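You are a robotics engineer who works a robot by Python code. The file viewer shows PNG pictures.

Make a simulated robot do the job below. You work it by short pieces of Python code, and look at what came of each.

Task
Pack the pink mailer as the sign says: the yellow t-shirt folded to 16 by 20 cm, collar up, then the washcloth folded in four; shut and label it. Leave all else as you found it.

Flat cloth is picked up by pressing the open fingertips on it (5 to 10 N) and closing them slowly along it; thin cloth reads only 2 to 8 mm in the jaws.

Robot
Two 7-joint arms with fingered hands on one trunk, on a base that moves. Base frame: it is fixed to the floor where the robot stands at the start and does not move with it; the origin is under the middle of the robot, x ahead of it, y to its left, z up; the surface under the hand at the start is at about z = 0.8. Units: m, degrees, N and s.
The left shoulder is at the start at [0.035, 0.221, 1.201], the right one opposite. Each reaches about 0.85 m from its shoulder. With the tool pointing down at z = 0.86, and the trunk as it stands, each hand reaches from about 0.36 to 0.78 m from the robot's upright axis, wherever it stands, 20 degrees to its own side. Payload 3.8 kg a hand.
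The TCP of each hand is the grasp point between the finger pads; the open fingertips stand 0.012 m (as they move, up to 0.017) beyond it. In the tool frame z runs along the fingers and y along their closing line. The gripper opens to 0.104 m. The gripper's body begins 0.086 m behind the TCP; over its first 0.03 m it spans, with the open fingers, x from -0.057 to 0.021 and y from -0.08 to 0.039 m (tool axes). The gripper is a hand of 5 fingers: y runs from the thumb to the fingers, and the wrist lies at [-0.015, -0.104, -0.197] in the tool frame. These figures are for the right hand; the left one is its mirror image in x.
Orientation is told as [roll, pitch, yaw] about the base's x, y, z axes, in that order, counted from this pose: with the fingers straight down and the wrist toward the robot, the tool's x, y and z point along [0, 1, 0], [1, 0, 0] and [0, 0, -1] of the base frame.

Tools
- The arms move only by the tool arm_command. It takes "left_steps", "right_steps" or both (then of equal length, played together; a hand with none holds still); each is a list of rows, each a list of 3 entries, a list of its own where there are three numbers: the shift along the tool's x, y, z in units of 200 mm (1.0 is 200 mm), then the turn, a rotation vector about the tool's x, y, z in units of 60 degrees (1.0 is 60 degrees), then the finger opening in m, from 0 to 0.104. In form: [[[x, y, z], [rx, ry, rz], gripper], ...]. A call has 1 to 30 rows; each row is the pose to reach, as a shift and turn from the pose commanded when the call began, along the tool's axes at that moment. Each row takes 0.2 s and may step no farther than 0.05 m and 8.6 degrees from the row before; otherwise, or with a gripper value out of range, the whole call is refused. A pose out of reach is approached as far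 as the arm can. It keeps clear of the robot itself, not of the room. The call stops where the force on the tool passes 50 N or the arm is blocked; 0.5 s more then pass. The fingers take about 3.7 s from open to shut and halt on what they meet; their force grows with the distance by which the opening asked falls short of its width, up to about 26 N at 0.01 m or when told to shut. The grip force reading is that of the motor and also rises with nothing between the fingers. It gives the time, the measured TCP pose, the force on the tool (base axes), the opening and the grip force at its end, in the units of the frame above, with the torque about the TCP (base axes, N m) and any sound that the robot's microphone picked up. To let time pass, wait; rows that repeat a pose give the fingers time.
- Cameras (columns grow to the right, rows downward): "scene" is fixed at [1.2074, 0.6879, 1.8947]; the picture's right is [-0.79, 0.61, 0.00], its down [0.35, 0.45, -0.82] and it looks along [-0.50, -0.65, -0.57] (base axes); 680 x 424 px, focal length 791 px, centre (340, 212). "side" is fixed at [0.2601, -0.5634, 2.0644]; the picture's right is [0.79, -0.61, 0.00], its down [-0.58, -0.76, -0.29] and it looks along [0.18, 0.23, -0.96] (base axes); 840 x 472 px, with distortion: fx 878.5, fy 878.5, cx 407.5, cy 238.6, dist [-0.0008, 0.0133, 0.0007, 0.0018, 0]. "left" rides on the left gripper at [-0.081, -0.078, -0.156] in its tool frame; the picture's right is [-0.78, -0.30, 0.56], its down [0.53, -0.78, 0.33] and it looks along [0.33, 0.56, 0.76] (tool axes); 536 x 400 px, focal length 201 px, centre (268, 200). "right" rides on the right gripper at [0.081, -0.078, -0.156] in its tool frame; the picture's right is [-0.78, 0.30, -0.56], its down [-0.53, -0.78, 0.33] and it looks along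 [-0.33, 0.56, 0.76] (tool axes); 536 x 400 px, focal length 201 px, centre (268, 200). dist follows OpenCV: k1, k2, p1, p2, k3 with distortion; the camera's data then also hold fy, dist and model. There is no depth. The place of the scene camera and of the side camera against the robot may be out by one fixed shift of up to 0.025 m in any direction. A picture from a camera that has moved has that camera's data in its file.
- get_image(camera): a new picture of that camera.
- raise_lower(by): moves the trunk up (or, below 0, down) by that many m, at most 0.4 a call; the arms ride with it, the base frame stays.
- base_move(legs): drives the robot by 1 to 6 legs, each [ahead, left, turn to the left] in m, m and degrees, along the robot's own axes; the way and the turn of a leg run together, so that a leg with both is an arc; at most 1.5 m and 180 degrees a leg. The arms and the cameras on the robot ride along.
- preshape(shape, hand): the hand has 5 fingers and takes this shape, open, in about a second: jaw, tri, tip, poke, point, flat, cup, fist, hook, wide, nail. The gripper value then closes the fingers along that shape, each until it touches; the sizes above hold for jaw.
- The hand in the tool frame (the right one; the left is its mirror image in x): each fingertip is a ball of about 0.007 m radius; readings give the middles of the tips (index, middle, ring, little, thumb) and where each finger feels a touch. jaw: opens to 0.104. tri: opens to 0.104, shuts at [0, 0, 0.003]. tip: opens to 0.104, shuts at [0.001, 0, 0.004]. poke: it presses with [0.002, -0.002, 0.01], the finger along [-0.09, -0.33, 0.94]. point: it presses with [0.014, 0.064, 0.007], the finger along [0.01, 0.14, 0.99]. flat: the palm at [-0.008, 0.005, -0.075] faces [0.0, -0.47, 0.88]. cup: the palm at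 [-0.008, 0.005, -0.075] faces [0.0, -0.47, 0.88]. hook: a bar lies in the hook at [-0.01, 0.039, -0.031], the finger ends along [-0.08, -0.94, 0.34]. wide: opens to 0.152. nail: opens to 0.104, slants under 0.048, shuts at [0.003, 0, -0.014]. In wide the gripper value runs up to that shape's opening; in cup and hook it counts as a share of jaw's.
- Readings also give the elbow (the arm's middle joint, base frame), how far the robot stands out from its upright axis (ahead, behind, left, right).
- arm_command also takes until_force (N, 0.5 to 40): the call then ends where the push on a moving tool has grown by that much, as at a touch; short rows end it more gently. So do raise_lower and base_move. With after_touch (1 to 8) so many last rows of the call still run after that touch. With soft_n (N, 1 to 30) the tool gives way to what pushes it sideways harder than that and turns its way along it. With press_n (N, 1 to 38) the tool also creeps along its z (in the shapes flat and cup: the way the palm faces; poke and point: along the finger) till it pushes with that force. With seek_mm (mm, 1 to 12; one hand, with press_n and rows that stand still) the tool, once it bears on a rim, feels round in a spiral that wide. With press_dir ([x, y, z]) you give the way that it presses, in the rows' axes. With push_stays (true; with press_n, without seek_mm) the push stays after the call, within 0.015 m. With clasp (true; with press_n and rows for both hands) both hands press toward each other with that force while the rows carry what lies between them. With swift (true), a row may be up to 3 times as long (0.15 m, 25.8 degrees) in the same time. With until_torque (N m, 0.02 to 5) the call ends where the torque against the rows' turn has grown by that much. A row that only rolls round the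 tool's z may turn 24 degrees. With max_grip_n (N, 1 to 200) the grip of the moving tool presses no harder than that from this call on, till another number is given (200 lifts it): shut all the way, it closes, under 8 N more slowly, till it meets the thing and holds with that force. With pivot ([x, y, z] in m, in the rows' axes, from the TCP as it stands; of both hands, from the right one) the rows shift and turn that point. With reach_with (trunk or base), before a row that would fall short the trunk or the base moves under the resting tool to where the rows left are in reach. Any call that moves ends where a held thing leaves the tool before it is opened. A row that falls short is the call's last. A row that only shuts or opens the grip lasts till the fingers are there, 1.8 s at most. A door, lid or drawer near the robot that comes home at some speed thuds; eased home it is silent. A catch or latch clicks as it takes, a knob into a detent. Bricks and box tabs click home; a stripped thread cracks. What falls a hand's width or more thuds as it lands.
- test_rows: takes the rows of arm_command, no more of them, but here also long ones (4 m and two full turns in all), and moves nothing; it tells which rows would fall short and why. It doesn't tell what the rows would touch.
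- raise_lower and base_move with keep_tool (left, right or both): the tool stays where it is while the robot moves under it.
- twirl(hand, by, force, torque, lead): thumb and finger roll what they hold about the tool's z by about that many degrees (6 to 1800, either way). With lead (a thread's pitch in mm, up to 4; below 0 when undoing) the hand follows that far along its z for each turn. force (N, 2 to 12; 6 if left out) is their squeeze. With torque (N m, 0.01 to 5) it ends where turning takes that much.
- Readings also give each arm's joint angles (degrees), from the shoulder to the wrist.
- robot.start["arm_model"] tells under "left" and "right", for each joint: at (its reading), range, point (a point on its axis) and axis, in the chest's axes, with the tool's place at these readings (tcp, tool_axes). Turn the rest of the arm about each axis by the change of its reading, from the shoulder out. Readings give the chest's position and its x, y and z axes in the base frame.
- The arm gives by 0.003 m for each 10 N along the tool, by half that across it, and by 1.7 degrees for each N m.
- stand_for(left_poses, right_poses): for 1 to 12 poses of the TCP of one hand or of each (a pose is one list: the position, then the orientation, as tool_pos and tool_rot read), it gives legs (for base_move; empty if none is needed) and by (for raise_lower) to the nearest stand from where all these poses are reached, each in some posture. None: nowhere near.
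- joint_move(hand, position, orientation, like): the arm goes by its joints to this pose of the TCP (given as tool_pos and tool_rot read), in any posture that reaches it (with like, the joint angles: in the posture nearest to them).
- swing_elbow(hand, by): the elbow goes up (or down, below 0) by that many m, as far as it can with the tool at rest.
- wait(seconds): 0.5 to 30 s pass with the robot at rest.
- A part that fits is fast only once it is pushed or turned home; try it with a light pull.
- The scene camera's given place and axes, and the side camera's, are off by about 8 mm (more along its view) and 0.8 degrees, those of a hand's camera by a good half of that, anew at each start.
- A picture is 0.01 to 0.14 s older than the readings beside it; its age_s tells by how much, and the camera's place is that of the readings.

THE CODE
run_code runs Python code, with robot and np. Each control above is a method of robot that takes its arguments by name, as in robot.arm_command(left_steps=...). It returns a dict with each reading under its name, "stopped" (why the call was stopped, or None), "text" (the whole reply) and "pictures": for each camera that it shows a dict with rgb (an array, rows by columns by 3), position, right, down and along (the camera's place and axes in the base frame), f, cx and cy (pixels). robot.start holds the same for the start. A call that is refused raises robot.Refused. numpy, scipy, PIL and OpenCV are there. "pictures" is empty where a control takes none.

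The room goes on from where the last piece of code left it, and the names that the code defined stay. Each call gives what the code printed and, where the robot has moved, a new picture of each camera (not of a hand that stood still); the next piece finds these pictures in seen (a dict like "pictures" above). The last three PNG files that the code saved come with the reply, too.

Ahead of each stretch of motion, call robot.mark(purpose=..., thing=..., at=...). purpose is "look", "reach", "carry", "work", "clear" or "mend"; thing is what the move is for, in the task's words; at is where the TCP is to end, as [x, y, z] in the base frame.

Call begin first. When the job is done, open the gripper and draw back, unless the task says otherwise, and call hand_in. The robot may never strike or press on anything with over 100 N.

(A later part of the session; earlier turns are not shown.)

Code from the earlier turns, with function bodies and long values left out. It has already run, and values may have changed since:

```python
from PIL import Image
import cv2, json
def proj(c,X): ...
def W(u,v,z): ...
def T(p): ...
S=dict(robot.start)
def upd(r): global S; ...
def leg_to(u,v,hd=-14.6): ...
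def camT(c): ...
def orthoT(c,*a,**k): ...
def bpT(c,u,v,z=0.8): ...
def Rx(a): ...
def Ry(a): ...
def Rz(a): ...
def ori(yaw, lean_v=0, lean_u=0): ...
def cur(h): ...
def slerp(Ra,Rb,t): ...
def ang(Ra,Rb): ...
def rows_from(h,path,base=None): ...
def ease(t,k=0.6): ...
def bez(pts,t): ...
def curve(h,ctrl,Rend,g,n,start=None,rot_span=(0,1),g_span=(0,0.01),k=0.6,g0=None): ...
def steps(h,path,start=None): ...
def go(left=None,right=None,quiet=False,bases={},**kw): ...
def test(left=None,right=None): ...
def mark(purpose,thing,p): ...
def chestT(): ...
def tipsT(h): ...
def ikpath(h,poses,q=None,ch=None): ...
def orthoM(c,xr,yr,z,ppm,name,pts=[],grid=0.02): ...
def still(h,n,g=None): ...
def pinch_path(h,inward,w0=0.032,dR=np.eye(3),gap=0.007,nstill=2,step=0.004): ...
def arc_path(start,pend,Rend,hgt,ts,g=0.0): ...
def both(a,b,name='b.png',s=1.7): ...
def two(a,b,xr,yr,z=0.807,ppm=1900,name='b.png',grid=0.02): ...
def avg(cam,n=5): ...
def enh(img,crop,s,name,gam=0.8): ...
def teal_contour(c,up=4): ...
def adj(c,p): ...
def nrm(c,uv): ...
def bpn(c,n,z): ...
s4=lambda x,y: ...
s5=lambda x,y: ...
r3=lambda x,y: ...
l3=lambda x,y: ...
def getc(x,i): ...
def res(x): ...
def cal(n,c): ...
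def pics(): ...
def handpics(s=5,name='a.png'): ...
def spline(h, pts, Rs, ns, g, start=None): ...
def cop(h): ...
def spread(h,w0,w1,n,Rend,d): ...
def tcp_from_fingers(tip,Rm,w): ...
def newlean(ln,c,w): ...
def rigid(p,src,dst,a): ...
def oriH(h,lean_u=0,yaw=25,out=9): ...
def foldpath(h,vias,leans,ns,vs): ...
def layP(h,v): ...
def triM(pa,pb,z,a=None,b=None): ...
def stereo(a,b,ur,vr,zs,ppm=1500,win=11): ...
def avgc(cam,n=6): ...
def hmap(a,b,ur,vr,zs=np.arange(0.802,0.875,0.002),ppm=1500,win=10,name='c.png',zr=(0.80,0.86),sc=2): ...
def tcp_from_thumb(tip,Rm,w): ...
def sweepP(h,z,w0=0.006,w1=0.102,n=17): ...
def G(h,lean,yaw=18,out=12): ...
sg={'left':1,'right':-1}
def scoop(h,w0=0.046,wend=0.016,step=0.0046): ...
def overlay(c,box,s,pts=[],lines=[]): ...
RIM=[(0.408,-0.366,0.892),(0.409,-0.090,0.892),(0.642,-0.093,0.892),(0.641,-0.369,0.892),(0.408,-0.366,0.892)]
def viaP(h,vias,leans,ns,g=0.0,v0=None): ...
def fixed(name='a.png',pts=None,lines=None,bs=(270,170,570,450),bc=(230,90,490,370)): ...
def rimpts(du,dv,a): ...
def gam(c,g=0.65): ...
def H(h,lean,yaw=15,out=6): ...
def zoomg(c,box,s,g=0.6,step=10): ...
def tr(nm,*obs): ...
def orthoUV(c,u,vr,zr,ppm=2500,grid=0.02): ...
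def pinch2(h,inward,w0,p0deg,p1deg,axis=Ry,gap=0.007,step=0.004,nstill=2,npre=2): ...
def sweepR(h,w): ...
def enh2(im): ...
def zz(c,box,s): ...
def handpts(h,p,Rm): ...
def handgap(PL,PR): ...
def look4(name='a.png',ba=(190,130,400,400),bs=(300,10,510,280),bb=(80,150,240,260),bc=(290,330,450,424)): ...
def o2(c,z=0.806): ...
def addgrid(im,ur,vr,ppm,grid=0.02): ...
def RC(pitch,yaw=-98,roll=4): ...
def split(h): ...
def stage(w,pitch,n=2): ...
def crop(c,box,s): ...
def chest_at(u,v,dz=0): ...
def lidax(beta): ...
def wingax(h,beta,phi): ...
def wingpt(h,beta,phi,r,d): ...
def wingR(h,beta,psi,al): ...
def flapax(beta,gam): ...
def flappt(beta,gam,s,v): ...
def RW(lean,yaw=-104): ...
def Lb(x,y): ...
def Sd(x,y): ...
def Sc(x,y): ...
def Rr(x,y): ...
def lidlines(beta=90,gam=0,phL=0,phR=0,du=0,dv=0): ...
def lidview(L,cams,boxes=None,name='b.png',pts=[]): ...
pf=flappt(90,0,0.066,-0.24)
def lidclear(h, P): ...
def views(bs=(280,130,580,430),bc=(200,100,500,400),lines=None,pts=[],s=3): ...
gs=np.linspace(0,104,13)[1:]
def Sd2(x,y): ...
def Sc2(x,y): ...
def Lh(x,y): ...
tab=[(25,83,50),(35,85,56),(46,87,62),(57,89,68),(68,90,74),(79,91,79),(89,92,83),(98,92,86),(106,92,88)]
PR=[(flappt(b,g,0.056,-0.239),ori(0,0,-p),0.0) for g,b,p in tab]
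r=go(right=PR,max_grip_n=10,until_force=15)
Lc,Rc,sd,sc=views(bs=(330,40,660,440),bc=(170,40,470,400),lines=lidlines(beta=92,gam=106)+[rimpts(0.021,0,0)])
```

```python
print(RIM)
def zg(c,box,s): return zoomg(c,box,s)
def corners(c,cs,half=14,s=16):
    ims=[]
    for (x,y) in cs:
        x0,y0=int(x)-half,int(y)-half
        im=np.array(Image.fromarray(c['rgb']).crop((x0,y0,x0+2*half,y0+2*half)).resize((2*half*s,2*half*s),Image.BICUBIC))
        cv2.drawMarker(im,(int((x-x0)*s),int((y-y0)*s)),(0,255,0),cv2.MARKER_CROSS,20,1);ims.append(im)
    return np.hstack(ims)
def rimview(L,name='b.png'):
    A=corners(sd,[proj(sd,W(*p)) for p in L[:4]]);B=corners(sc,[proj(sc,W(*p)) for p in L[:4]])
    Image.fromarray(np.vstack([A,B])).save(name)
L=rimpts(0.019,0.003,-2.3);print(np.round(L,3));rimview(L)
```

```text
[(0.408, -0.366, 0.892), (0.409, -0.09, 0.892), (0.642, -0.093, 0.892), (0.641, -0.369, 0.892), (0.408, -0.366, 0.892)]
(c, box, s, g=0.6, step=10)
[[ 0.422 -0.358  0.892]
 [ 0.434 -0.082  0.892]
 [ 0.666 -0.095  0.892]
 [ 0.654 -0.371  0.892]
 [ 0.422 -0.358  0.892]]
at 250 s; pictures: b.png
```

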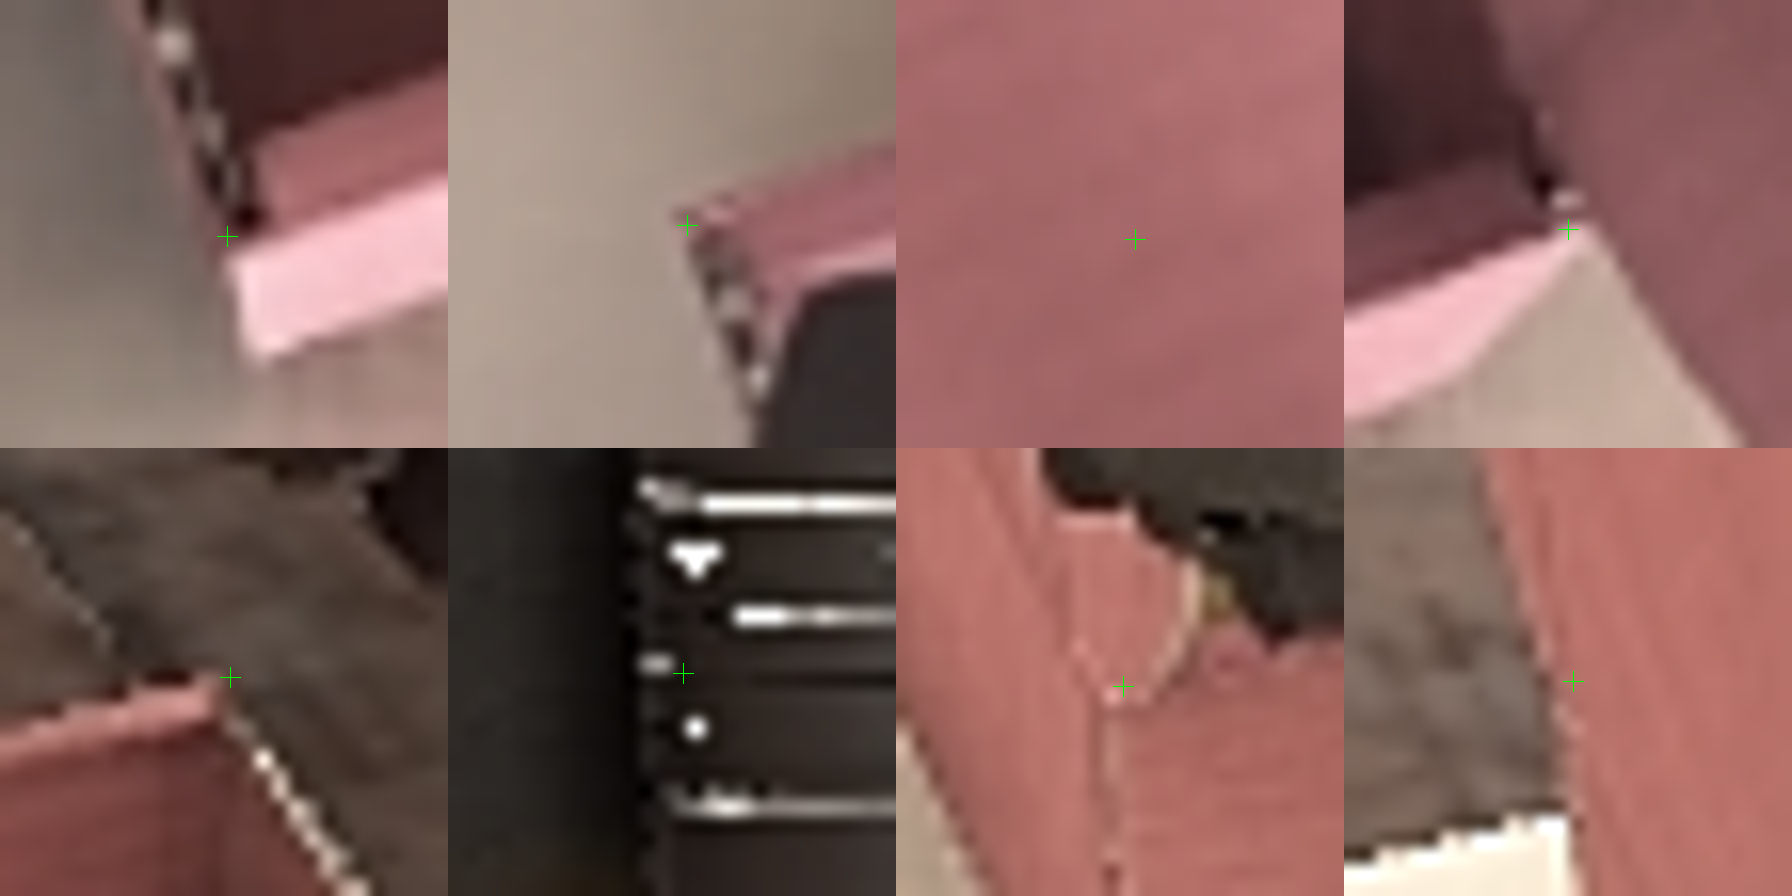

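```python
UH=0.663
BOX=dict(du=0.019,dv=0.003,a=-2.3)
def BX(p):
    c=np.array([0.546,-0.2295,0]);return Rz(BOX['a'])@(np.asarray(p,float)-c)+c+[BOX['du']-0.021,BOX['dv'],0]
def BR(Rm): return Rz(BOX['a'])@Rm
def BL(LL): return [[BX(p) for p in L] for L in LL]+[rimpts(BOX['du'],BOX['dv'],BOX['a'])]
RwR=BR(wingR('right',90,8,72));pwR=BX(wingpt('right',90,0,0.16,0.060));print(pwR)
p0,Ra=cur('right');print(ang(Ra,RwR))
P1=[(p0+[-0.002,0,0.006],Ra,0.04)]
PR=P1+curve('right',[np.array([0.53,-0.25,1.125]),np.array([0.50,-0.52,1.10]),np.array([0.655,-0.56,1.085]),pwR+[0,-0.04,0.012],pwR],RwR,0.048,23,start=P1[-1][:2],g0=0.04,rot_span=(0.08,0.92),g_span=(0,0.3))
print(steps('right',PR),lidclear('right',[(p+[0.01,0,0],Rm,g) for p,Rm,g in PR]));print(np.round([p[0] for p in PR],3))
test(right=PR)
q=ikpath('right',PR[::4]+[PR[-1]])
```

```text
[ 0.6534 -0.4175  1.05  ]
104.07265668907513
(np.float64(0.0313), np.float64(7.2)) [0.029 0.037 0.046 0.056 0.065 0.073 0.078 0.079 0.075 0.067 0.06  0.052 0.051 0.051 0.049 0.045 0.04  0.033 0.027 0.024 0.023 0.023 0.022 0.022]
[[ 0.612 -0.239  1.111]
 [ 0.604 -0.242  1.113]
 [ 0.594 -0.247  1.114]
 [ 0.584 -0.257  1.114]
 [ 0.574 -0.272  1.115]
 [ 0.565 -0.293  1.114]
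 [ 0.558 -0.319  1.113]
 [ 0.554 -0.348  1.111]
 [ 0.555 -0.38   1.108]
 [ 0.559 -0.41   1.104]
 [ 0.568 -0.437  1.099]
 [ 0.579 -0.46   1.095]
 [ 0.592 -0.476  1.089]
 [ 0.606 -0.485  1.084]
 [ 0.619 -0.488  1.079]
 [ 0.63  -0.484  1.074]
 [ 0.639 -0.477  1.069]
 [ 0.645 -0.467  1.065]
 [ 0.649 -0.456  1.061]
 [ 0.652 -0.445  1.058]
 [ 0.653 -0.436  1.055]
 [ 0.653 -0.428  1.053]
 [ 0.653 -0.422  1.051]
 [ 0.653 -0.418  1.05 ]]
every row is in reach
right fingertips at the last pose, as now bent (base frame): [[0.532, -0.568, 1.048], [0.53, -0.573, 1.033], [0.526, -0.58, 1.018], [0.519, -0.596, 1.008], [0.519, -0.564, 1.044]]
right [ 0.612 -0.239  1.111] err 0.000 0.0 q [ 67.  28. -90.  99. -64. -82. 107.] elbow [ 0.29 -0.56  1.08] wrist [ 0.46 -0.25  1.04]
right [ 0.574 -0.272  1.115] err 0.000 0.0 q [ 66.  37. -90. 112. -62. -83. 106.] elbow [ 0.27 -0.6   1.08] wrist [ 0.42 -0.29  1.05]
right [ 0.555 -0.38   1.108] err 0.000 0.0 q [ 66.  66. -86. 130. -47. -67. 128.] elbow [ 0.18 -0.7   1.13] wrist [ 0.39 -0.42  1.08]
right [ 0.592 -0.476  1.089] err 0.000 0.0 q [ 69.  83. -81. 119. -39. -28. 160.] elbow [ 0.12 -0.73  1.18] wrist [ 0.44 -0.55  1.1 ]
right [ 0.639 -0.477  1.069] err 0.000 0.0 q [ 72.  73. -78.  98. -27.   4. 169.] elbow [ 0.16 -0.72  1.16] wrist [ 0.51 -0.59  1.1 ]
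right [ 0.653 -0.436  1.055] err 0.000 0.0 q [ 88.  64. -97.  84.  -7.  19. 169.] elbow [ 0.21 -0.7   1.18] wrist [ 0.56 -0.57  1.09]
right [ 0.653 -0.418  1.05 ] err 0.000 0.0 q [ 87.  62. -96.  86.  -7.  17. 169.] elbow [ 0.21 -0.69  1.18] wrist [ 0.56 -0.55  1.08]
at 250 s; pictures: scene, side
```

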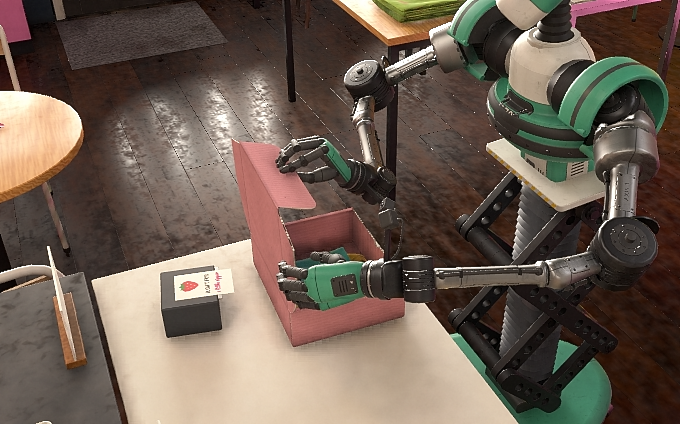

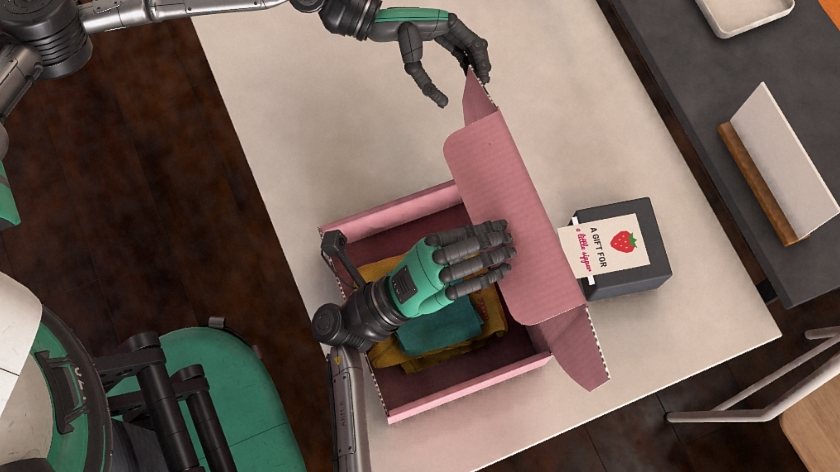

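```python
def reorient(P,keys):
    # keys: list of (row index, R)
    out=[]
    for i,(p,Rm,g) in enumerate(P):
        Rn=keys[-1][1]
        for (i0,A),(i1,B) in zip(keys[:-1],keys[1:]):
            if i0<=i<=i1: Rn=slerp(A,B,(i-i0)/(i1-i0));break
        out.append((p,Rn,g))
    return out
RwR=BR(wingR('right',90,8,62));pwR=BX(wingpt('right',90,0,0.165,0.054))
PR=P1+curve('right',[np.array([0.53,-0.25,1.125]),np.array([0.50,-0.52,1.10]),np.array([0.655,-0.56,1.10]),pwR+[0,-0.04,0.02],pwR],RwR,0.048,23,start=P1[-1][:2],g0=0.04,g_span=(0,0.3))
Rmid=ori(10,-25,-35)
PR=reorient(PR,[(0,Ra),(1,Ra),(12,Rmid),(21,RwR),(23,RwR)])
print(steps('right',PR),lidclear('right',[(p+[0.01,0,0],Rm,g) for p,Rm,g in PR]))
print(robot.test_rows(right_steps=rows_from('right',PR)))
q=ikpath('right',PR[::2]+[PR[-1]])
```

```text
(np.float64(0.0311), np.float64(5.7)) [0.029 0.037 0.044 0.052 0.06  0.067 0.071 0.072 0.07  0.063 0.055 0.045 0.041 0.041 0.04  0.037 0.032 0.027 0.023 0.022 0.023 0.022 0.022 0.022]
{'stopped': None, 'text': 'every row is in reach\nright fingertips at the last pose, as now bent (base frame): [[0.534, -0.561, 1.052], [0.531, -0.569, 1.038], [0.526, -0.579, 1.025], [0.519, -0.595, 1.018], [0.52, -0.558, 1.049]]', 'every row is in reach': '', 'right fingertips at the last pose, as now bent (base frame)': [[0.534, -0.561, 1.052], [0.531, -0.569, 1.038], [0.526, -0.579, 1.025], [0.519, -0.595, 1.018], [0.52, -0.558, 1.049]], 'pictures': {}}
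right [ 0.612 -0.239  1.111] err 0.000 0.0 q [ 67.  28. -90.  99. -64. -82. 107.] elbow [ 0.29 -0.56  1.08] wrist [ 0.46 -0.25  1.04]
right [ 0.594 -0.247  1.114] err 0.000 0.0 q [ 67.  32. -89. 107. -59. -81. 104.] elbow [ 0.29 -0.57  1.08] wrist [ 0.43 -0.26  1.06]
right [ 0.574 -0.272  1.115] err 0.000 0.0 q [ 67.  41. -87. 119. -48. -79. 102.] elbow [ 0.27 -0.61  1.09] wrist [ 0.41 -0.3   1.09]
right [ 0.558 -0.319  1.114] err 0.000 0.0 q [ 69.  54. -84. 130. -35. -72. 104.] elbow [ 0.23 -0.67  1.12] wrist [ 0.39 -0.35  1.11]
right [ 0.555 -0.379  1.11 ] err 0.000 0.0 q [ 71.  70. -80. 135. -21. -59. 107.] elbow [ 0.17 -0.71  1.15] wrist [ 0.39 -0.42  1.13]
right [ 0.568 -0.437  1.104] err 0.000 0.0 q [ 75.  81. -78. 131.  -4. -40. 105.] elbow [ 0.13 -0.73  1.18] wrist [ 0.41 -0.49  1.15]
right [ 0.592 -0.474  1.097] err 0.000 0.0 q [ 81.  82. -80. 121.  23. -28.  86.] elbow [ 0.12 -0.73  1.19] wrist [ 0.45 -0.54  1.16]
right [ 0.619 -0.485  1.089] err 0.000 0.0 q [ 86.  78. -84. 110.  47. -20.  73.] elbow [ 0.14 -0.73  1.19] wrist [ 0.49 -0.56  1.16]
right [ 0.639 -0.473  1.08 ] err 0.000 0.0 q [ 87.  73. -86. 101.  72. -18.  58.] elbow [ 0.17 -0.72  1.19] wrist [ 0.52 -0.57  1.15]
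right [ 0.65  -0.451  1.071] err 0.000 0.0 q [ 83.  68. -82.  95.  93. -19.  46.] elbow [ 0.19 -0.71  1.18] wrist [ 0.54 -0.56  1.14]
right [ 0.653 -0.43   1.063] err 0.000 0.0 q [ 77.  64. -76.  90. 108. -23.  38.] elbow [ 0.2  -0.7   1.16] wrist [ 0.55 -0.55  1.13]
right [ 0.654 -0.416  1.057] err 0.000 0.0 q [ 75.  62. -74.  88. 114. -24.  36.] elbow [ 0.21 -0.69  1.15] wrist [ 0.56 -0.54  1.12]
right [ 0.654 -0.412  1.055] err 0.000 0.0 q [ 75.  61. -75.  88. 113. -23.  37.] elbow [ 0.21 -0.69  1.15] wrist [ 0.56 -0.54  1.11]
at 250 s; pictures: scene, side
```

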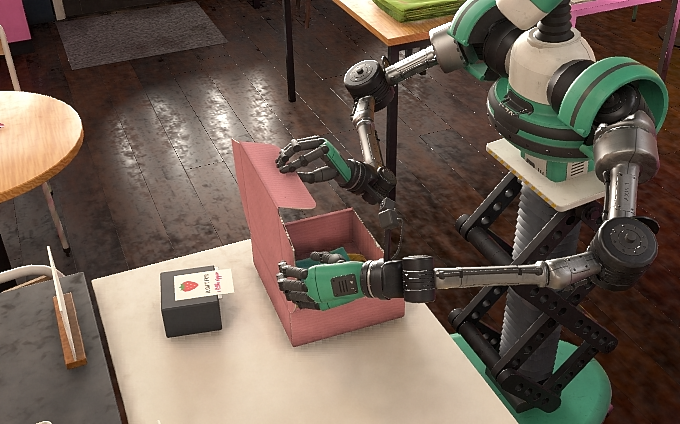

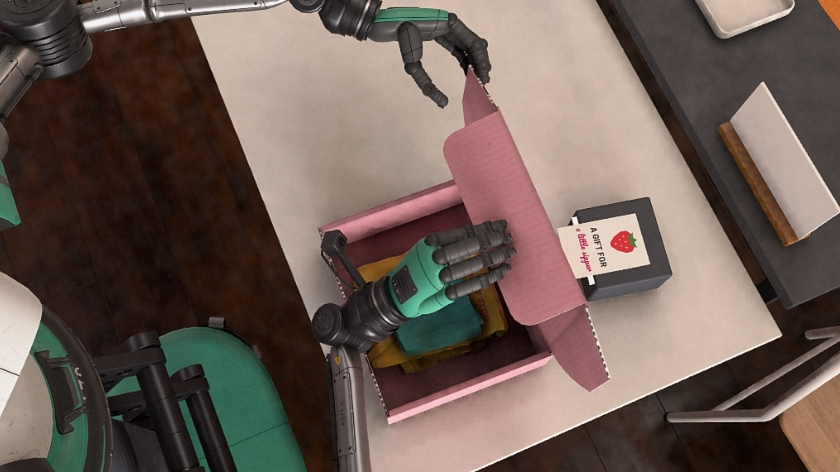

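```python
mark('reach','mailer wing',PR[15][0])
r=go(right=PR[:16])
Lc,Rc,sd,sc=views(bs=(330,40,660,440),bc=(170,40,470,400),lines=BL(lidlines(beta=90,gam=90)))
```

```text
t 253.6 stopped: None
  left uvz [ 0.6639 -0.0426  1.0496] rpyT [-71.6   0.2   7.7] F [-0.   0.1  0.2] w 0.0433 gf 0.1 q [57.0, 53.5, -51.9, 80.6, 122.6, -29.6, 21.3]
  right uvz [ 0.63   -0.4828  1.0797] rpyT [ 37.7 -23.2 -10.5] F [-0.2  0.3  0. ] w 0.0486 gf 0.0 q [86.4, 75.6, -84.9, 105.5, 60.7, -19.7, 65.0]
  | right joints allow a turn about the tool's z of: [160.0, 0.0]
at 254 s; pictures: scene, right, side, c.png, a.png
```

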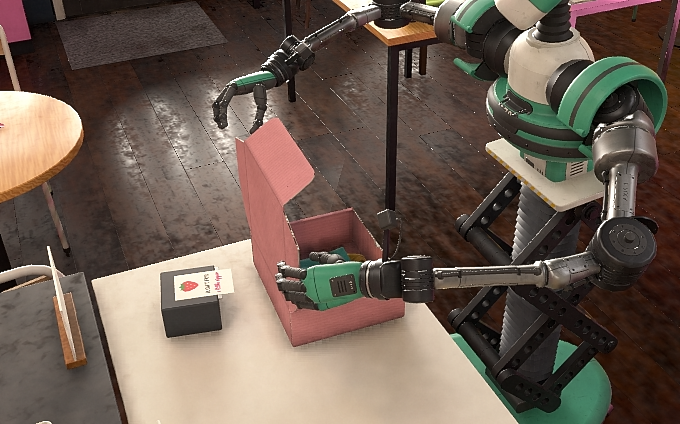

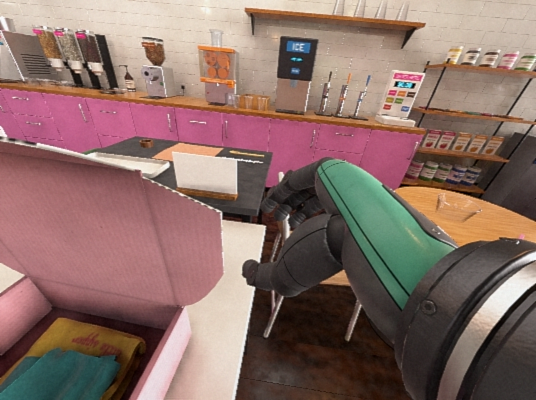

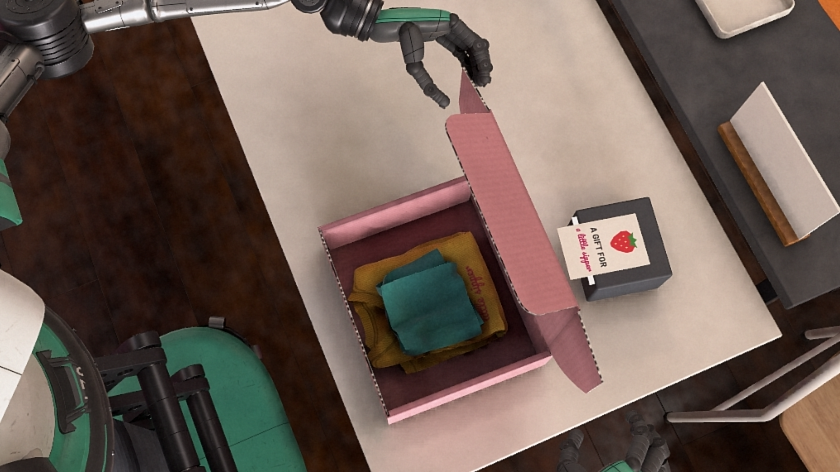

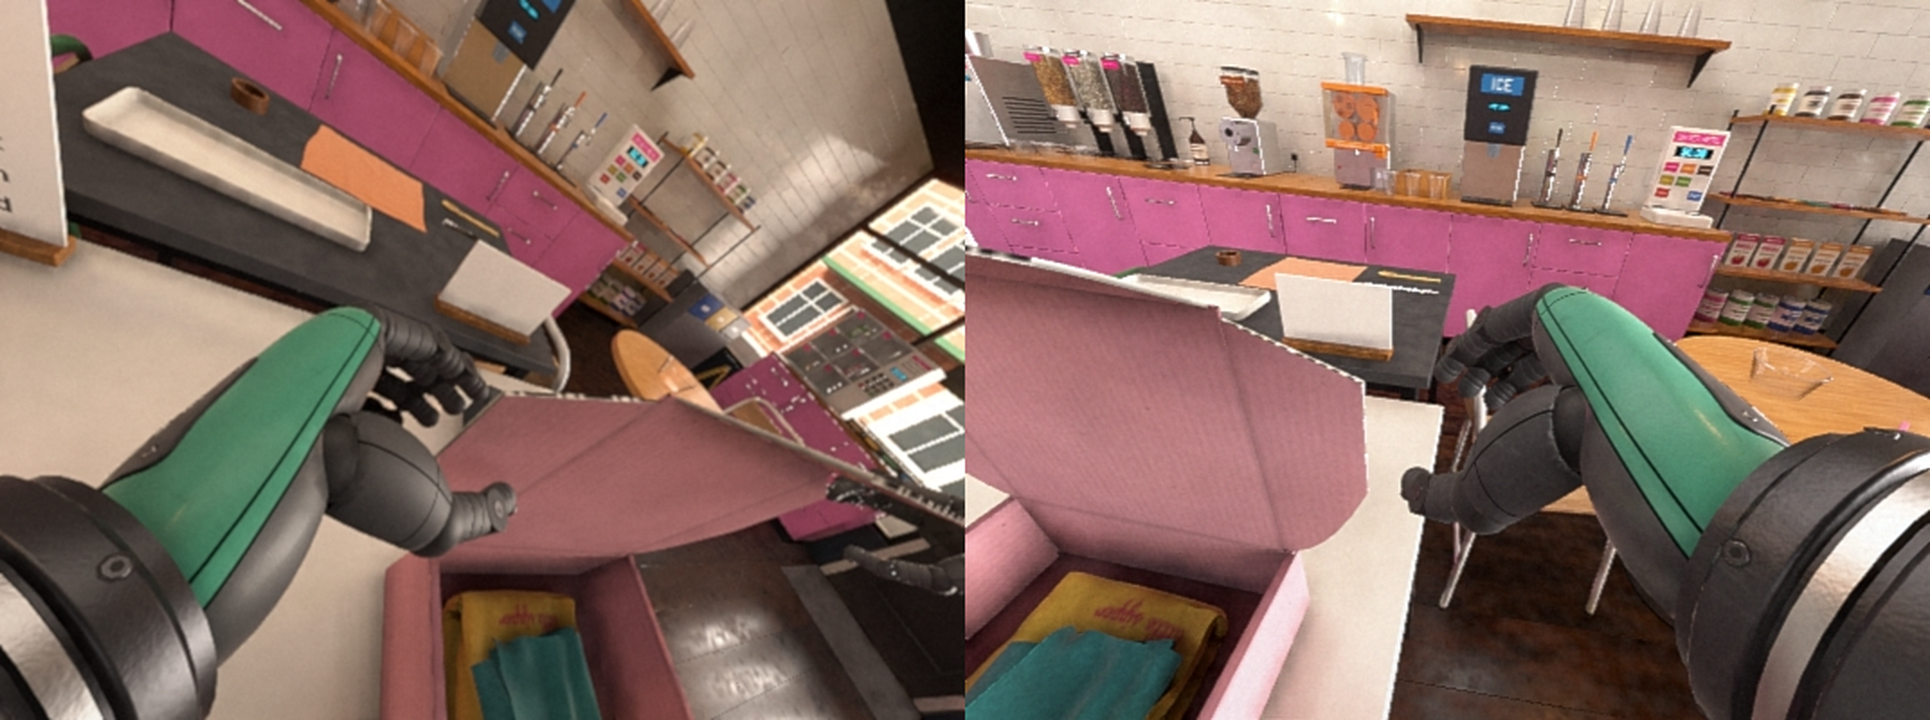

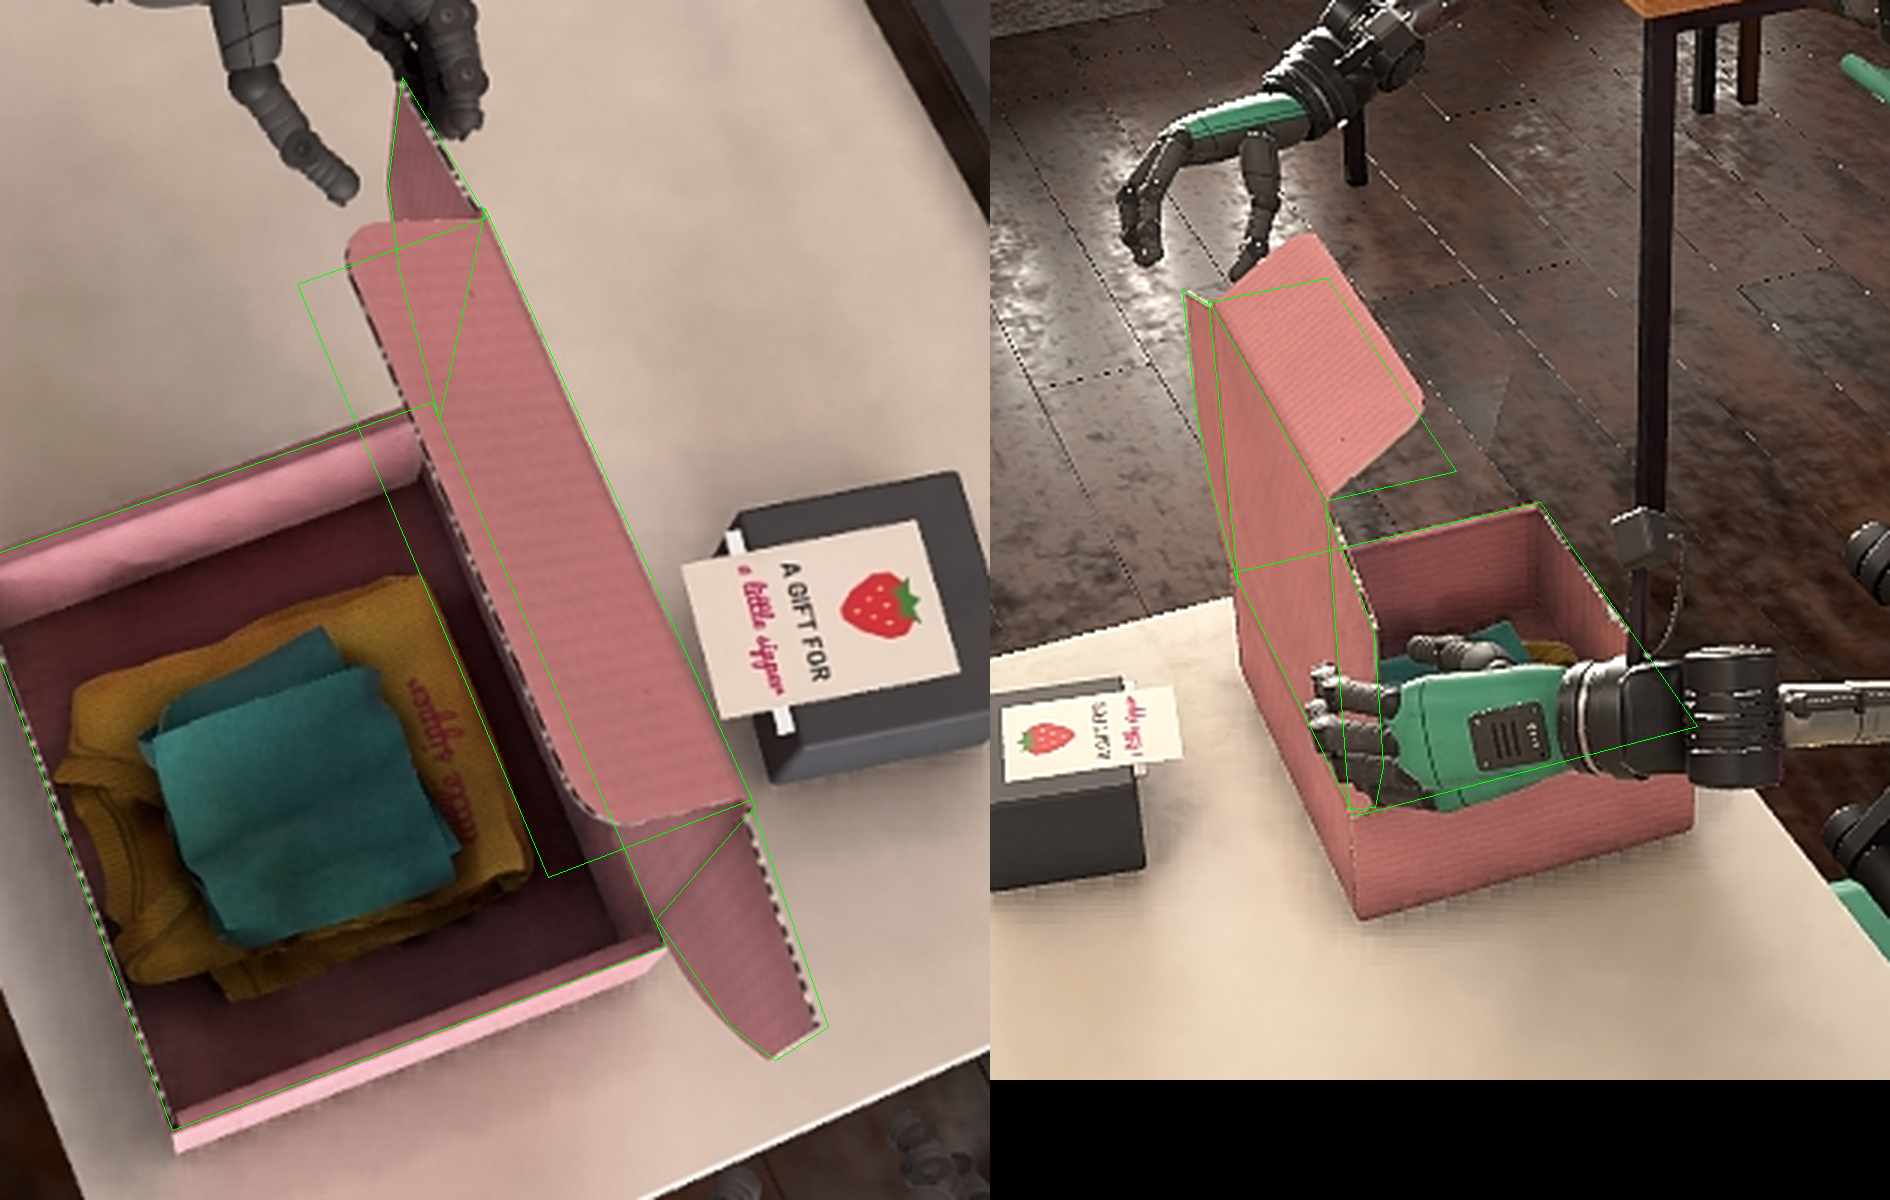

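```python
tr('flap R',Sd2(0,0) if False else (sd,330+590/3,40+815/3),(sc,170+(1308-990)/3,40+235/3))
lidview(BL(lidlines(beta=90,gam=55)),[(sd,(430,50,640,410),3),(sc,(210,90,340,360),4),(Rc,(0,100,250,350),3)])
def idx_off(h,g): return np.array([0.006*(-sg[h]),0.007+g/2,0.004])
def handR(h,psi,tilt):   # psi: yaw toward the fold, tilt: fingers pointing down by that much
    return BR(wingR(h,90,psi,90-tilt))
def poke(h,beta,phi,r,d,Rm,g):
    e1,e2,n=wingax(h,beta,phi)
    return BX(wingpt(h,beta,phi,r,d)+n*0.0085)-Rm@idx_off(h,g)
for tilt in (25,40):
  for h in ('left','right'):
    seq=[(BX(wingpt(h,90,f,0.165,0.055)),handR(h,ps,tilt)) for f,ps in [(0,22),(15,38),(30,48),(45,54),(70,57),(95,57)]]
    seq+=[(poke(h,b,95,0.17,0.052,handR(h,ps,t),0.05),handR(h,ps,t)) for b,ps,t in [(85,40,(tilt+40)/2),(75,20,40),(60,5,40),(45,5,40),(26,5,40)]]
    ikpath(h,seq)
```

```text
flap R [ 0.5903 -0.3424  1.1606] [0.0007, 0.0007]
left [ 0.668 -0.049  1.055] err 0.000 0.0 q [ 54.  55. -49.  93.  73. -27.  69.] elbow [0.21 0.22 1.1 ] wrist [0.55 0.06 1.11]
left [ 0.654 -0.05   1.055] err 0.000 0.0 q [ 38.  48. -32. 107.  29. -42. 105.] elbow [0.19 0.2  1.04] wrist [0.51 0.03 1.11]
left [ 0.64  -0.055  1.055] err 0.000 0.0 q [ 34.  43. -30. 114.  12. -54. 116.] elbow [0.18 0.18 1.02] wrist [ 0.49 -0.    1.11]
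left [ 0.629 -0.063  1.055] err 0.000 0.0 q [ 33.  39. -31. 117.   3. -63. 122.] elbow [0.18 0.17 1.  ] wrist [ 0.47 -0.03  1.11]
left [ 0.615 -0.083  1.055] err 0.000 0.0 q [ 32.  35. -33. 120.  -4. -70. 124.] elbow [0.19 0.15 0.99] wrist [ 0.46 -0.06  1.11]
left [ 0.611 -0.106  1.055] err 0.000 0.0 q [ 34.  32. -36. 120.  -7. -72. 125.] elbow [0.2  0.14 0.99] wrist [ 0.45 -0.08  1.11]
left [ 0.57  -0.112  1.052] err 0.000 0.0 q [ 33.  45. -32. 126.  17. -65. 111.] elbow [0.18 0.19 1.02] wrist [ 0.43 -0.05  1.12]
left [ 0.539 -0.099  1.039] err 0.000 0.0 q [ 33.  58. -30. 125.  47. -52.  87.] elbow [0.15 0.23 1.07] wrist [0.43 0.   1.13]
left [ 0.503 -0.089  1.009] err 0.000 0.0 q [ 25.  65. -27. 122.  72. -39.  59.] elbow [0.12 0.25 1.09] wrist [0.43 0.03 1.1 ]
left [ 0.477 -0.088  0.971] err 0.000 0.0 q [ 16.  70. -26. 125.  68. -31.  61.] elbow [0.1  0.26 1.1 ] wrist [0.4  0.04 1.06]
left [ 0.458 -0.087  0.915] err 0.000 0.0 q [  9.  69. -29. 123.  62. -24.  60.] elbow [0.09 0.26 1.09] wrist [0.38 0.04 1.  ]
right [ 0.654 -0.413  1.055] err 0.000 0.0 q [ 71.  65. -73. 100.  53. -18. 102.] elbow [ 0.2  -0.7   1.15] wrist [ 0.53 -0.52  1.11]
right [ 0.639 -0.41   1.055] err 0.000 0.0 q [ 58.  63. -61. 112.  18. -41. 136.] elbow [ 0.19 -0.7   1.12] wrist [ 0.49 -0.47  1.11]
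right [ 0.626 -0.404  1.055] err 0.000 0.0 q [ 56.  60. -60. 118.   9. -57. 145.] elbow [ 0.2  -0.69  1.11] wrist [ 0.47 -0.44  1.11]
right [ 0.615 -0.395  1.055] err 0.000 0.0 q [ 56.  56. -61. 121.   4. -69. 148.] elbow [ 0.21 -0.67  1.1 ] wrist [ 0.45 -0.42  1.11]
right [ 0.603 -0.374  1.055] err 0.000 0.0 q [ 56.  51. -62. 122.   1. -77. 150.] elbow [ 0.22 -0.66  1.09] wrist [ 0.44 -0.39  1.11]
right [ 0.601 -0.351  1.055] err 0.000 0.0 q [ 57.  47. -63. 122.  -1. -80. 150.] elbow [ 0.24 -0.64  1.08] wrist [ 0.44 -0.36  1.11]
right [ 0.56  -0.342  1.052] err 0.000 0.0 q [ 58.  59. -62. 129.  15. -66. 137.] elbow [ 0.2  -0.68  1.11] wrist [ 0.42 -0.4   1.12]
right [ 0.529 -0.352  1.039] err 0.000 0.0 q [ 61.  71. -63. 129.  38. -45. 112.] elbow [ 0.16 -0.72  1.15] wrist [ 0.41 -0.44  1.13]
right [ 0.493 -0.359  1.009] err 0.000 0.0 q [ 60.  79. -68. 128.  58. -27.  86.] elbow [ 0.13 -0.73  1.16] wrist [ 0.41 -0.48  1.1 ]
right [ 0.466 -0.358  0.971] err 0.000 0.0 q [ 53.  81. -69. 131.  43. -22.  96.] elbow [ 0.12 -0.73  1.16] wrist [ 0.38 -0.48  1.06]
right [ 0.447 -0.357  0.915] err 0.000 0.0 q [ 40.  79. -66. 129.  22. -18. 109.] elbow [ 0.11 -0.73  1.14] wrist [ 0.36 -0.47  1.  ]
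left [ 0.668 -0.049  1.055] err 0.000 0.0 q [ 68.  55. -59.  93.  66. -40.  74.] elbow [0.23 0.22 1.13] wrist [0.56 0.05 1.14]
left [ 0.654 -0.05   1.055] err 0.000 0.0 q [ 62.  55. -56. 105.  38. -53. 106.] elbow [0.22 0.22 1.12] wrist [0.52 0.01 1.14]
left [ 0.64  -0.055  1.055] err 0.000 0.0 q [ 61.  53. -56. 111.  27. -65. 119.] elbow [0.23 0.21 1.11] wrist [ 0.5  -0.02  1.14]
left [ 0.629 -0.063  1.055] err 0.000 0.0 q [ 61.  50. -56. 114.  21. -74. 126.] elbow [0.23 0.2  1.1 ] wrist [ 0.48 -0.04  1.14]
left [ 0.615 -0.083  1.055] err 0.000 0.0 q [ 61.  47. -58. 116.  17. -82. 130.] elbow [0.24 0.19 1.09] wrist [ 0.47 -0.07  1.14]
left [ 0.611 -0.106  1.055] err 0.000 0.0 q [ 62.  43. -59. 116.  16. -85. 131.] elbow [0.26 0.17 1.09] wrist [ 0.47 -0.09  1.14]
left [ 0.57  -0.111  1.053] err 0.000 0.0 q [ 59.  56. -57. 125.  26. -67. 122.] elbow [0.21 0.22 1.11] wrist [ 0.44 -0.05  1.14]
left [ 0.539 -0.099  1.039] err 0.000 0.0 q [ 57.  69. -58. 125.  47. -41. 100.] elbow [0.16 0.26 1.14] wrist [0.43 0.   1.13]
left [ 0.503 -0.089  1.009] err 0.000 0.0 q [ 54.  76. -60. 122.  75. -27.  65.] elbow [0.14 0.27 1.15] wrist [0.43 0.03 1.1 ]
left [ 0.477 -0.088  0.971] err 0.000 0.0 q [ 48.  79. -62. 125.  67. -21.  70.] elbow [0.12 0.28 1.15] wrist [0.4  0.04 1.06]
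left [ 0.458 -0.087  0.915] err 0.000 0.0 q [ 39.  78. -62. 123.  53. -15.  77.] elbow [0.11 0.27 1.14] wrist [0.38 0.04 1.  ]
right [ 0.654 -0.413  1.055] err 0.000 0.0 q [ 85.  62. -82. 100.  59. -34.  94.] elbow [ 0.21 -0.69  1.18] wrist [ 0.54 -0.5   1.14]
right [ 0.639 -0.41   1.055] err 0.000 0.0 q [ 81.  62. -79. 111.  35. -52. 124.] elbow [ 0.22 -0.69  1.17] wrist [ 0.5  -0.46  1.14]
right [ 0.626 -0.404  1.055] err 0.000 0.0 q [ 80.  59. -79. 115.  28. -66. 135.] elbow [ 0.23 -0.68  1.16] wrist [ 0.48 -0.43  1.14]
right [ 0.615 -0.395  1.055] err 0.000 0.0 q [ 80.  55. -79. 117.  25. -76. 142.] elbow [ 0.24 -0.67  1.16] wrist [ 0.47 -0.41  1.14]
right [ 0.603 -0.374  1.055] err 0.000 0.0 q [ 80.  51. -80. 119.  23. -84. 146.] elbow [ 0.26 -0.66  1.16] wrist [ 0.46 -0.38  1.14]
right [ 0.601 -0.351  1.055] err 0.000 0.0 q [ 81.  47. -80. 118.  22. -87. 147.] elbow [ 0.27 -0.64  1.15] wrist [ 0.46 -0.35  1.14]
right [ 0.56  -0.342  1.053] err 0.000 0.0 q [ 80.  59. -80. 128.  26. -70. 138.] elbow [ 0.22 -0.68  1.16] wrist [ 0.42 -0.39  1.14]
right [ 0.529 -0.352  1.039] err 0.000 0.0 q [ 79.  73. -83. 129.  37. -42. 118.] elbow [ 0.17 -0.72  1.18] wrist [ 0.41 -0.44  1.13]
right [ 0.493 -0.359  1.009] err 0.000 0.0 q [ 79.  80. -88. 128.  56. -24.  90.] elbow [ 0.13 -0.73  1.18] wrist [ 0.41 -0.48  1.1 ]
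right [ 0.466 -0.358  0.971] err 0.000 0.0 q [ 72.  82. -89. 131.  40. -20. 101.] elbow [ 0.12 -0.73  1.17] wrist [ 0.38 -0.48  1.06]
right [ 0.447 -0.357  0.915] err 0.000 0.0 q [ 58.  80. -85. 129.  15. -17. 118.] elbow [ 0.12 -0.73  1.16] wrist [ 0.36 -0.47  1.  ]
at 254 s; pictures: b.png
```

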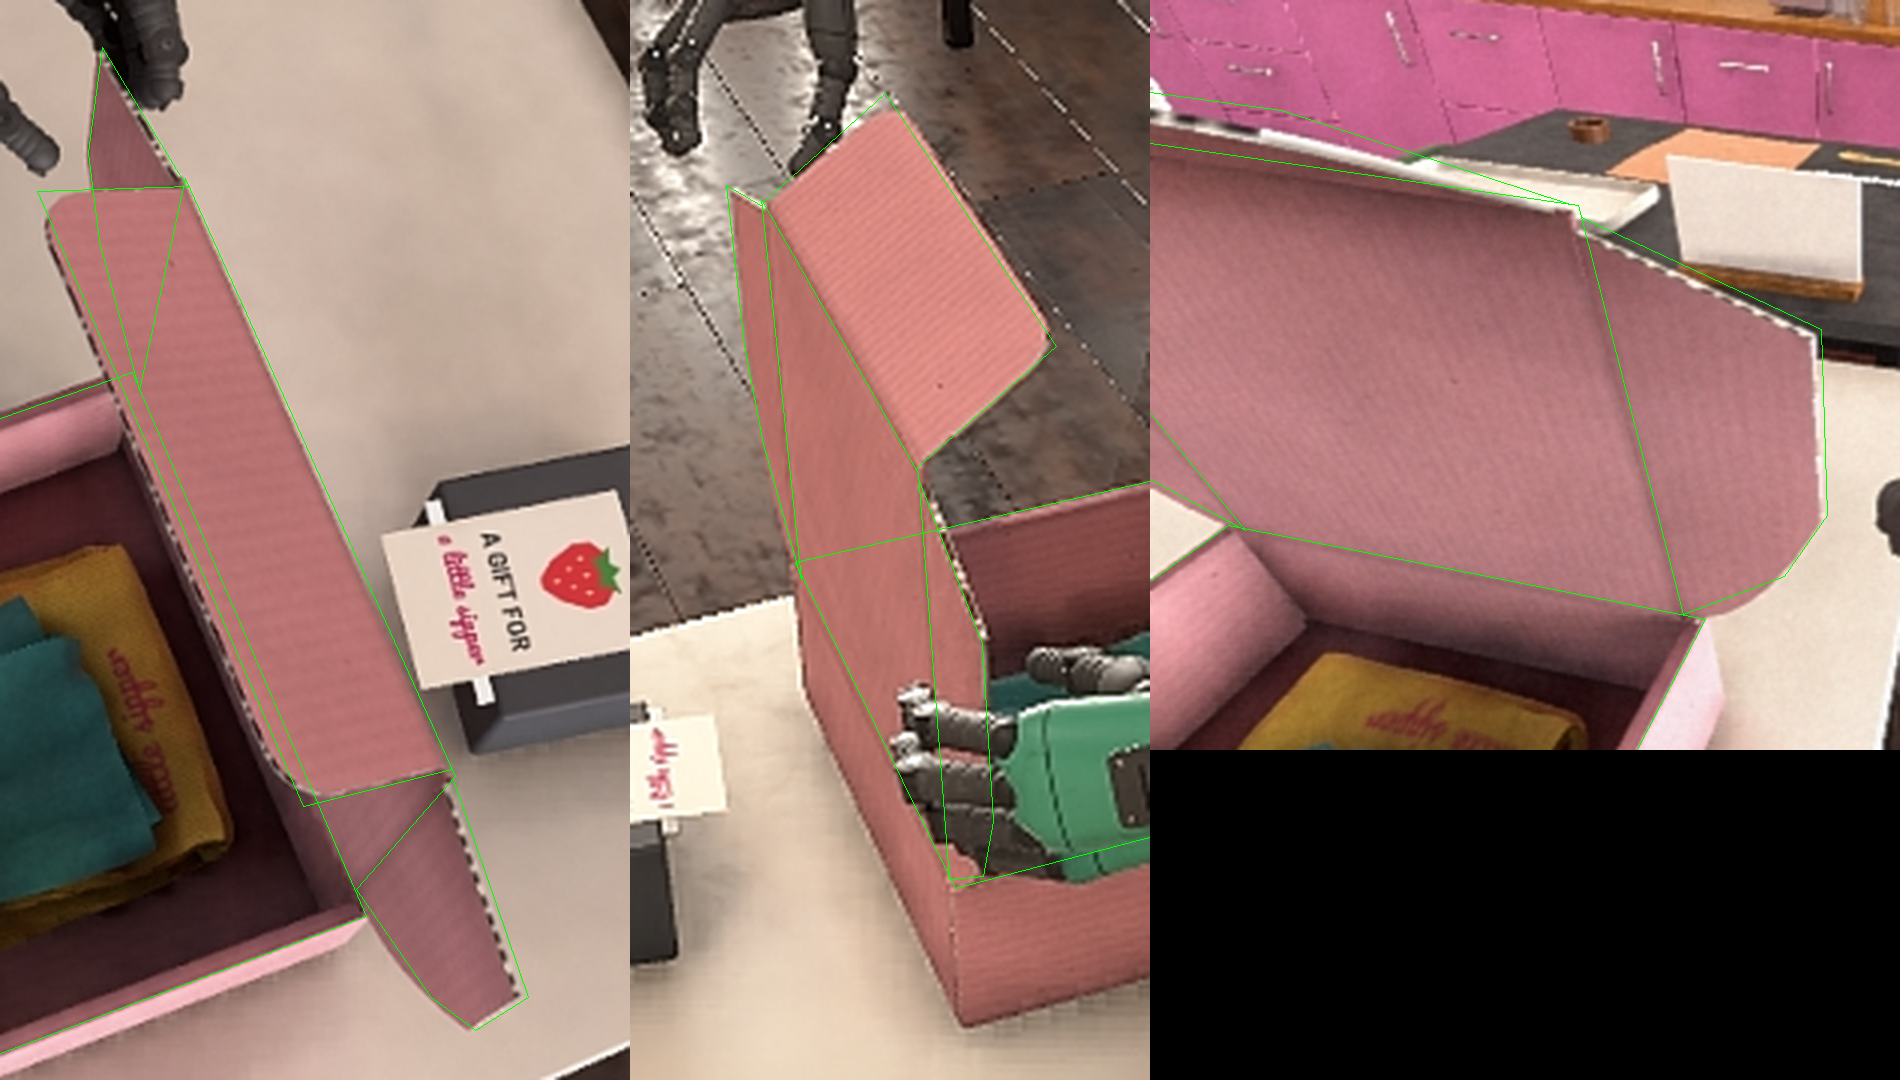

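```python
RP,DP=0.165,0.055
tg={h:(BX(wingpt(h,90,0,RP,DP))+[-0.001,0,0],handR(h,18,25)) for h in sg}
PR=curve('right',[np.array([0.648,-0.47,1.072]),tg['right'][0]+[0,-0.025,0.008],tg['right'][0]],tg['right'][1],0.04,8,rot_span=(0,0.8),g_span=(0,1))
PL=curve('left',[tg['left'][0]],tg['left'][1],0.04,8,g_span=(0,1))
print(steps('left',PL),steps('right',PR),lidclear('right',[(p+[0.011,0,0],Rm,g) for p,Rm,g in PR]))
PL.append((*tg['left'],0.0));PR.append((*tg['right'],0.0))
mark('reach','mailer wings',tg['right'][0])
r=go(left=PL,right=PR,max_grip_n=10)
for h in sg: print(h,S[h+'_touch'],T(S[h+'_moment']))
tab=[(5,24),(11,30),(18,36),(25,41),(32,45),(39,48)]
PP={h:[(BX(wingpt(h,90,f,RP,DP))+[-0.001,0,0],handR(h,ps,25),0.0) for f,ps in tab] for h in sg}
ok=max(abs(T(S[h+'_ft_force'])).max() for h in sg)<6 and all(S[h+'_finger_force']>6 for h in sg)
if ok:
    mark('work','mailer wings',PP['right'][-1][0])
    r=go(left=PP['left'],right=PP['right'],max_grip_n=10,until_force=22)
    for h in sg: print(h,S[h+'_touch'],T(S[h+'_moment']))
Lc,Rc,sd,sc=views(bs=(330,40,660,440),bc=(170,40,470,400),lines=BL(lidlines(beta=90,gam=55,phL=39,phR=39)))
```

```text
(np.float64(0.0015), np.float64(1.7)) (np.float64(0.014), np.float64(7.3)) [0.037 0.034 0.029 0.024 0.02  0.018 0.016 0.015]
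t 258.0 stopped: None
  left uvz [ 0.6672 -0.0497  1.0555] rpyT [-65.1  -0.3  15.6] F [-0.2 -1.2  0.5] w 0.0015 gf 10.1 q [71.8, 59.4, -72.0, 89.8, 96.6, -18.3, 54.9]
  right uvz [ 0.653  -0.4125  1.0541] rpyT [ 64.6  -0.2 -20.6] F [ 0.8  0.8 -0.1] w 0.0008 gf 9.6 q [78.2, 65.0, -81.8, 97.7, 69.6, -14.3, 87.1]
  | left_touch: [[-0.0052, -0.001, 0.0016], [0.0115, 0.0009, 0.0013], [0.0279, 0.0034, 0.0003], -, [-0.0002, -0.0041, 0.0037]]
  | right_touch: [[0.0061, -0.0017, 0.0028], [-0.0117, -0.0002, 0.0023], [-0.0271, 0.0015, -0.0014], -, [0.0007, -0.0058, 0.0045]]
  | left joints allow a turn about the tool's z of: [0.0, -120.0]
  | right joints allow a turn about the tool's z of: [130.0, -10.0]
left [[-0.0052, -0.001, 0.0016], [0.0115, 0.0009, 0.0013], [0.0279, 0.0034, 0.0003], None, [-0.0002, -0.0041, 0.0037]] [ 0.0778 -0.0211 -0.07  ]
right [[0.0061, -0.0017, 0.0028], [-0.0117, -0.0002, 0.0023], [-0.0271, 0.0015, -0.0014], None, [0.0007, -0.0058, 0.0045]] [ 0.0446 -0.0917  0.    ]
t 260.1 stopped: None
  left uvz [ 0.6327 -0.0561  1.0565] rpyT [-65.   -0.1  46.3] F [-0.1  4.8  1.9] w 0.0015 gf 9.8 q [53.5, 57.8, -55.6, 115.7, 11.5, -52.5, 138.7]
  right uvz [ 0.6185 -0.4029  1.056 ] rpyT [ 65.    0.  -50.7] F [-0.6 -5.6  0.2] w 0.0 gf 10.5 q [55.1, 60.0, -59.0, 119.9, 8.2, -58.9, 145.1]
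  | left_touch: [[-0.0049, -0.0008, 0.0026], [0.0105, 0.0022, 0.0025], [0.0282, 0.0038, -0.0006], -, [0.0, -0.003, 0.0038]]
  | right_touch: [[0.0064, -0.0019, 0.0036], [-0.0111, 0.0019, 0.002], [-0.0283, 0.0042, -0.0001], [-0.0416, 0.004, -0.006], [0.0008, -0.0038, 0.0039]]
  | left joints allow a turn about the tool's z of: [350.0, -110.0]
  | right joints allow a turn about the tool's z of: [110.0, -60.0]
left [[-0.0049, -0.0008, 0.0026], [0.0105, 0.0022, 0.0025], [0.0282, 0.0038, -0.0006], None, [0.0, -0.003, 0.0038]] [ 0.1401  0.0572 -0.08  ]
right [[0.0064, -0.0019, 0.0036], [-0.0111, 0.0019, 0.002], [-0.0283, 0.0042, -0.0001], [-0.0416, 0.004, -0.006], [0.0008, -0.0038, 0.0039]] [-0.0606 -0.0054 -0.07  ]
at 260 s; pictures: scene, right, left, side, c.png, a.png
```

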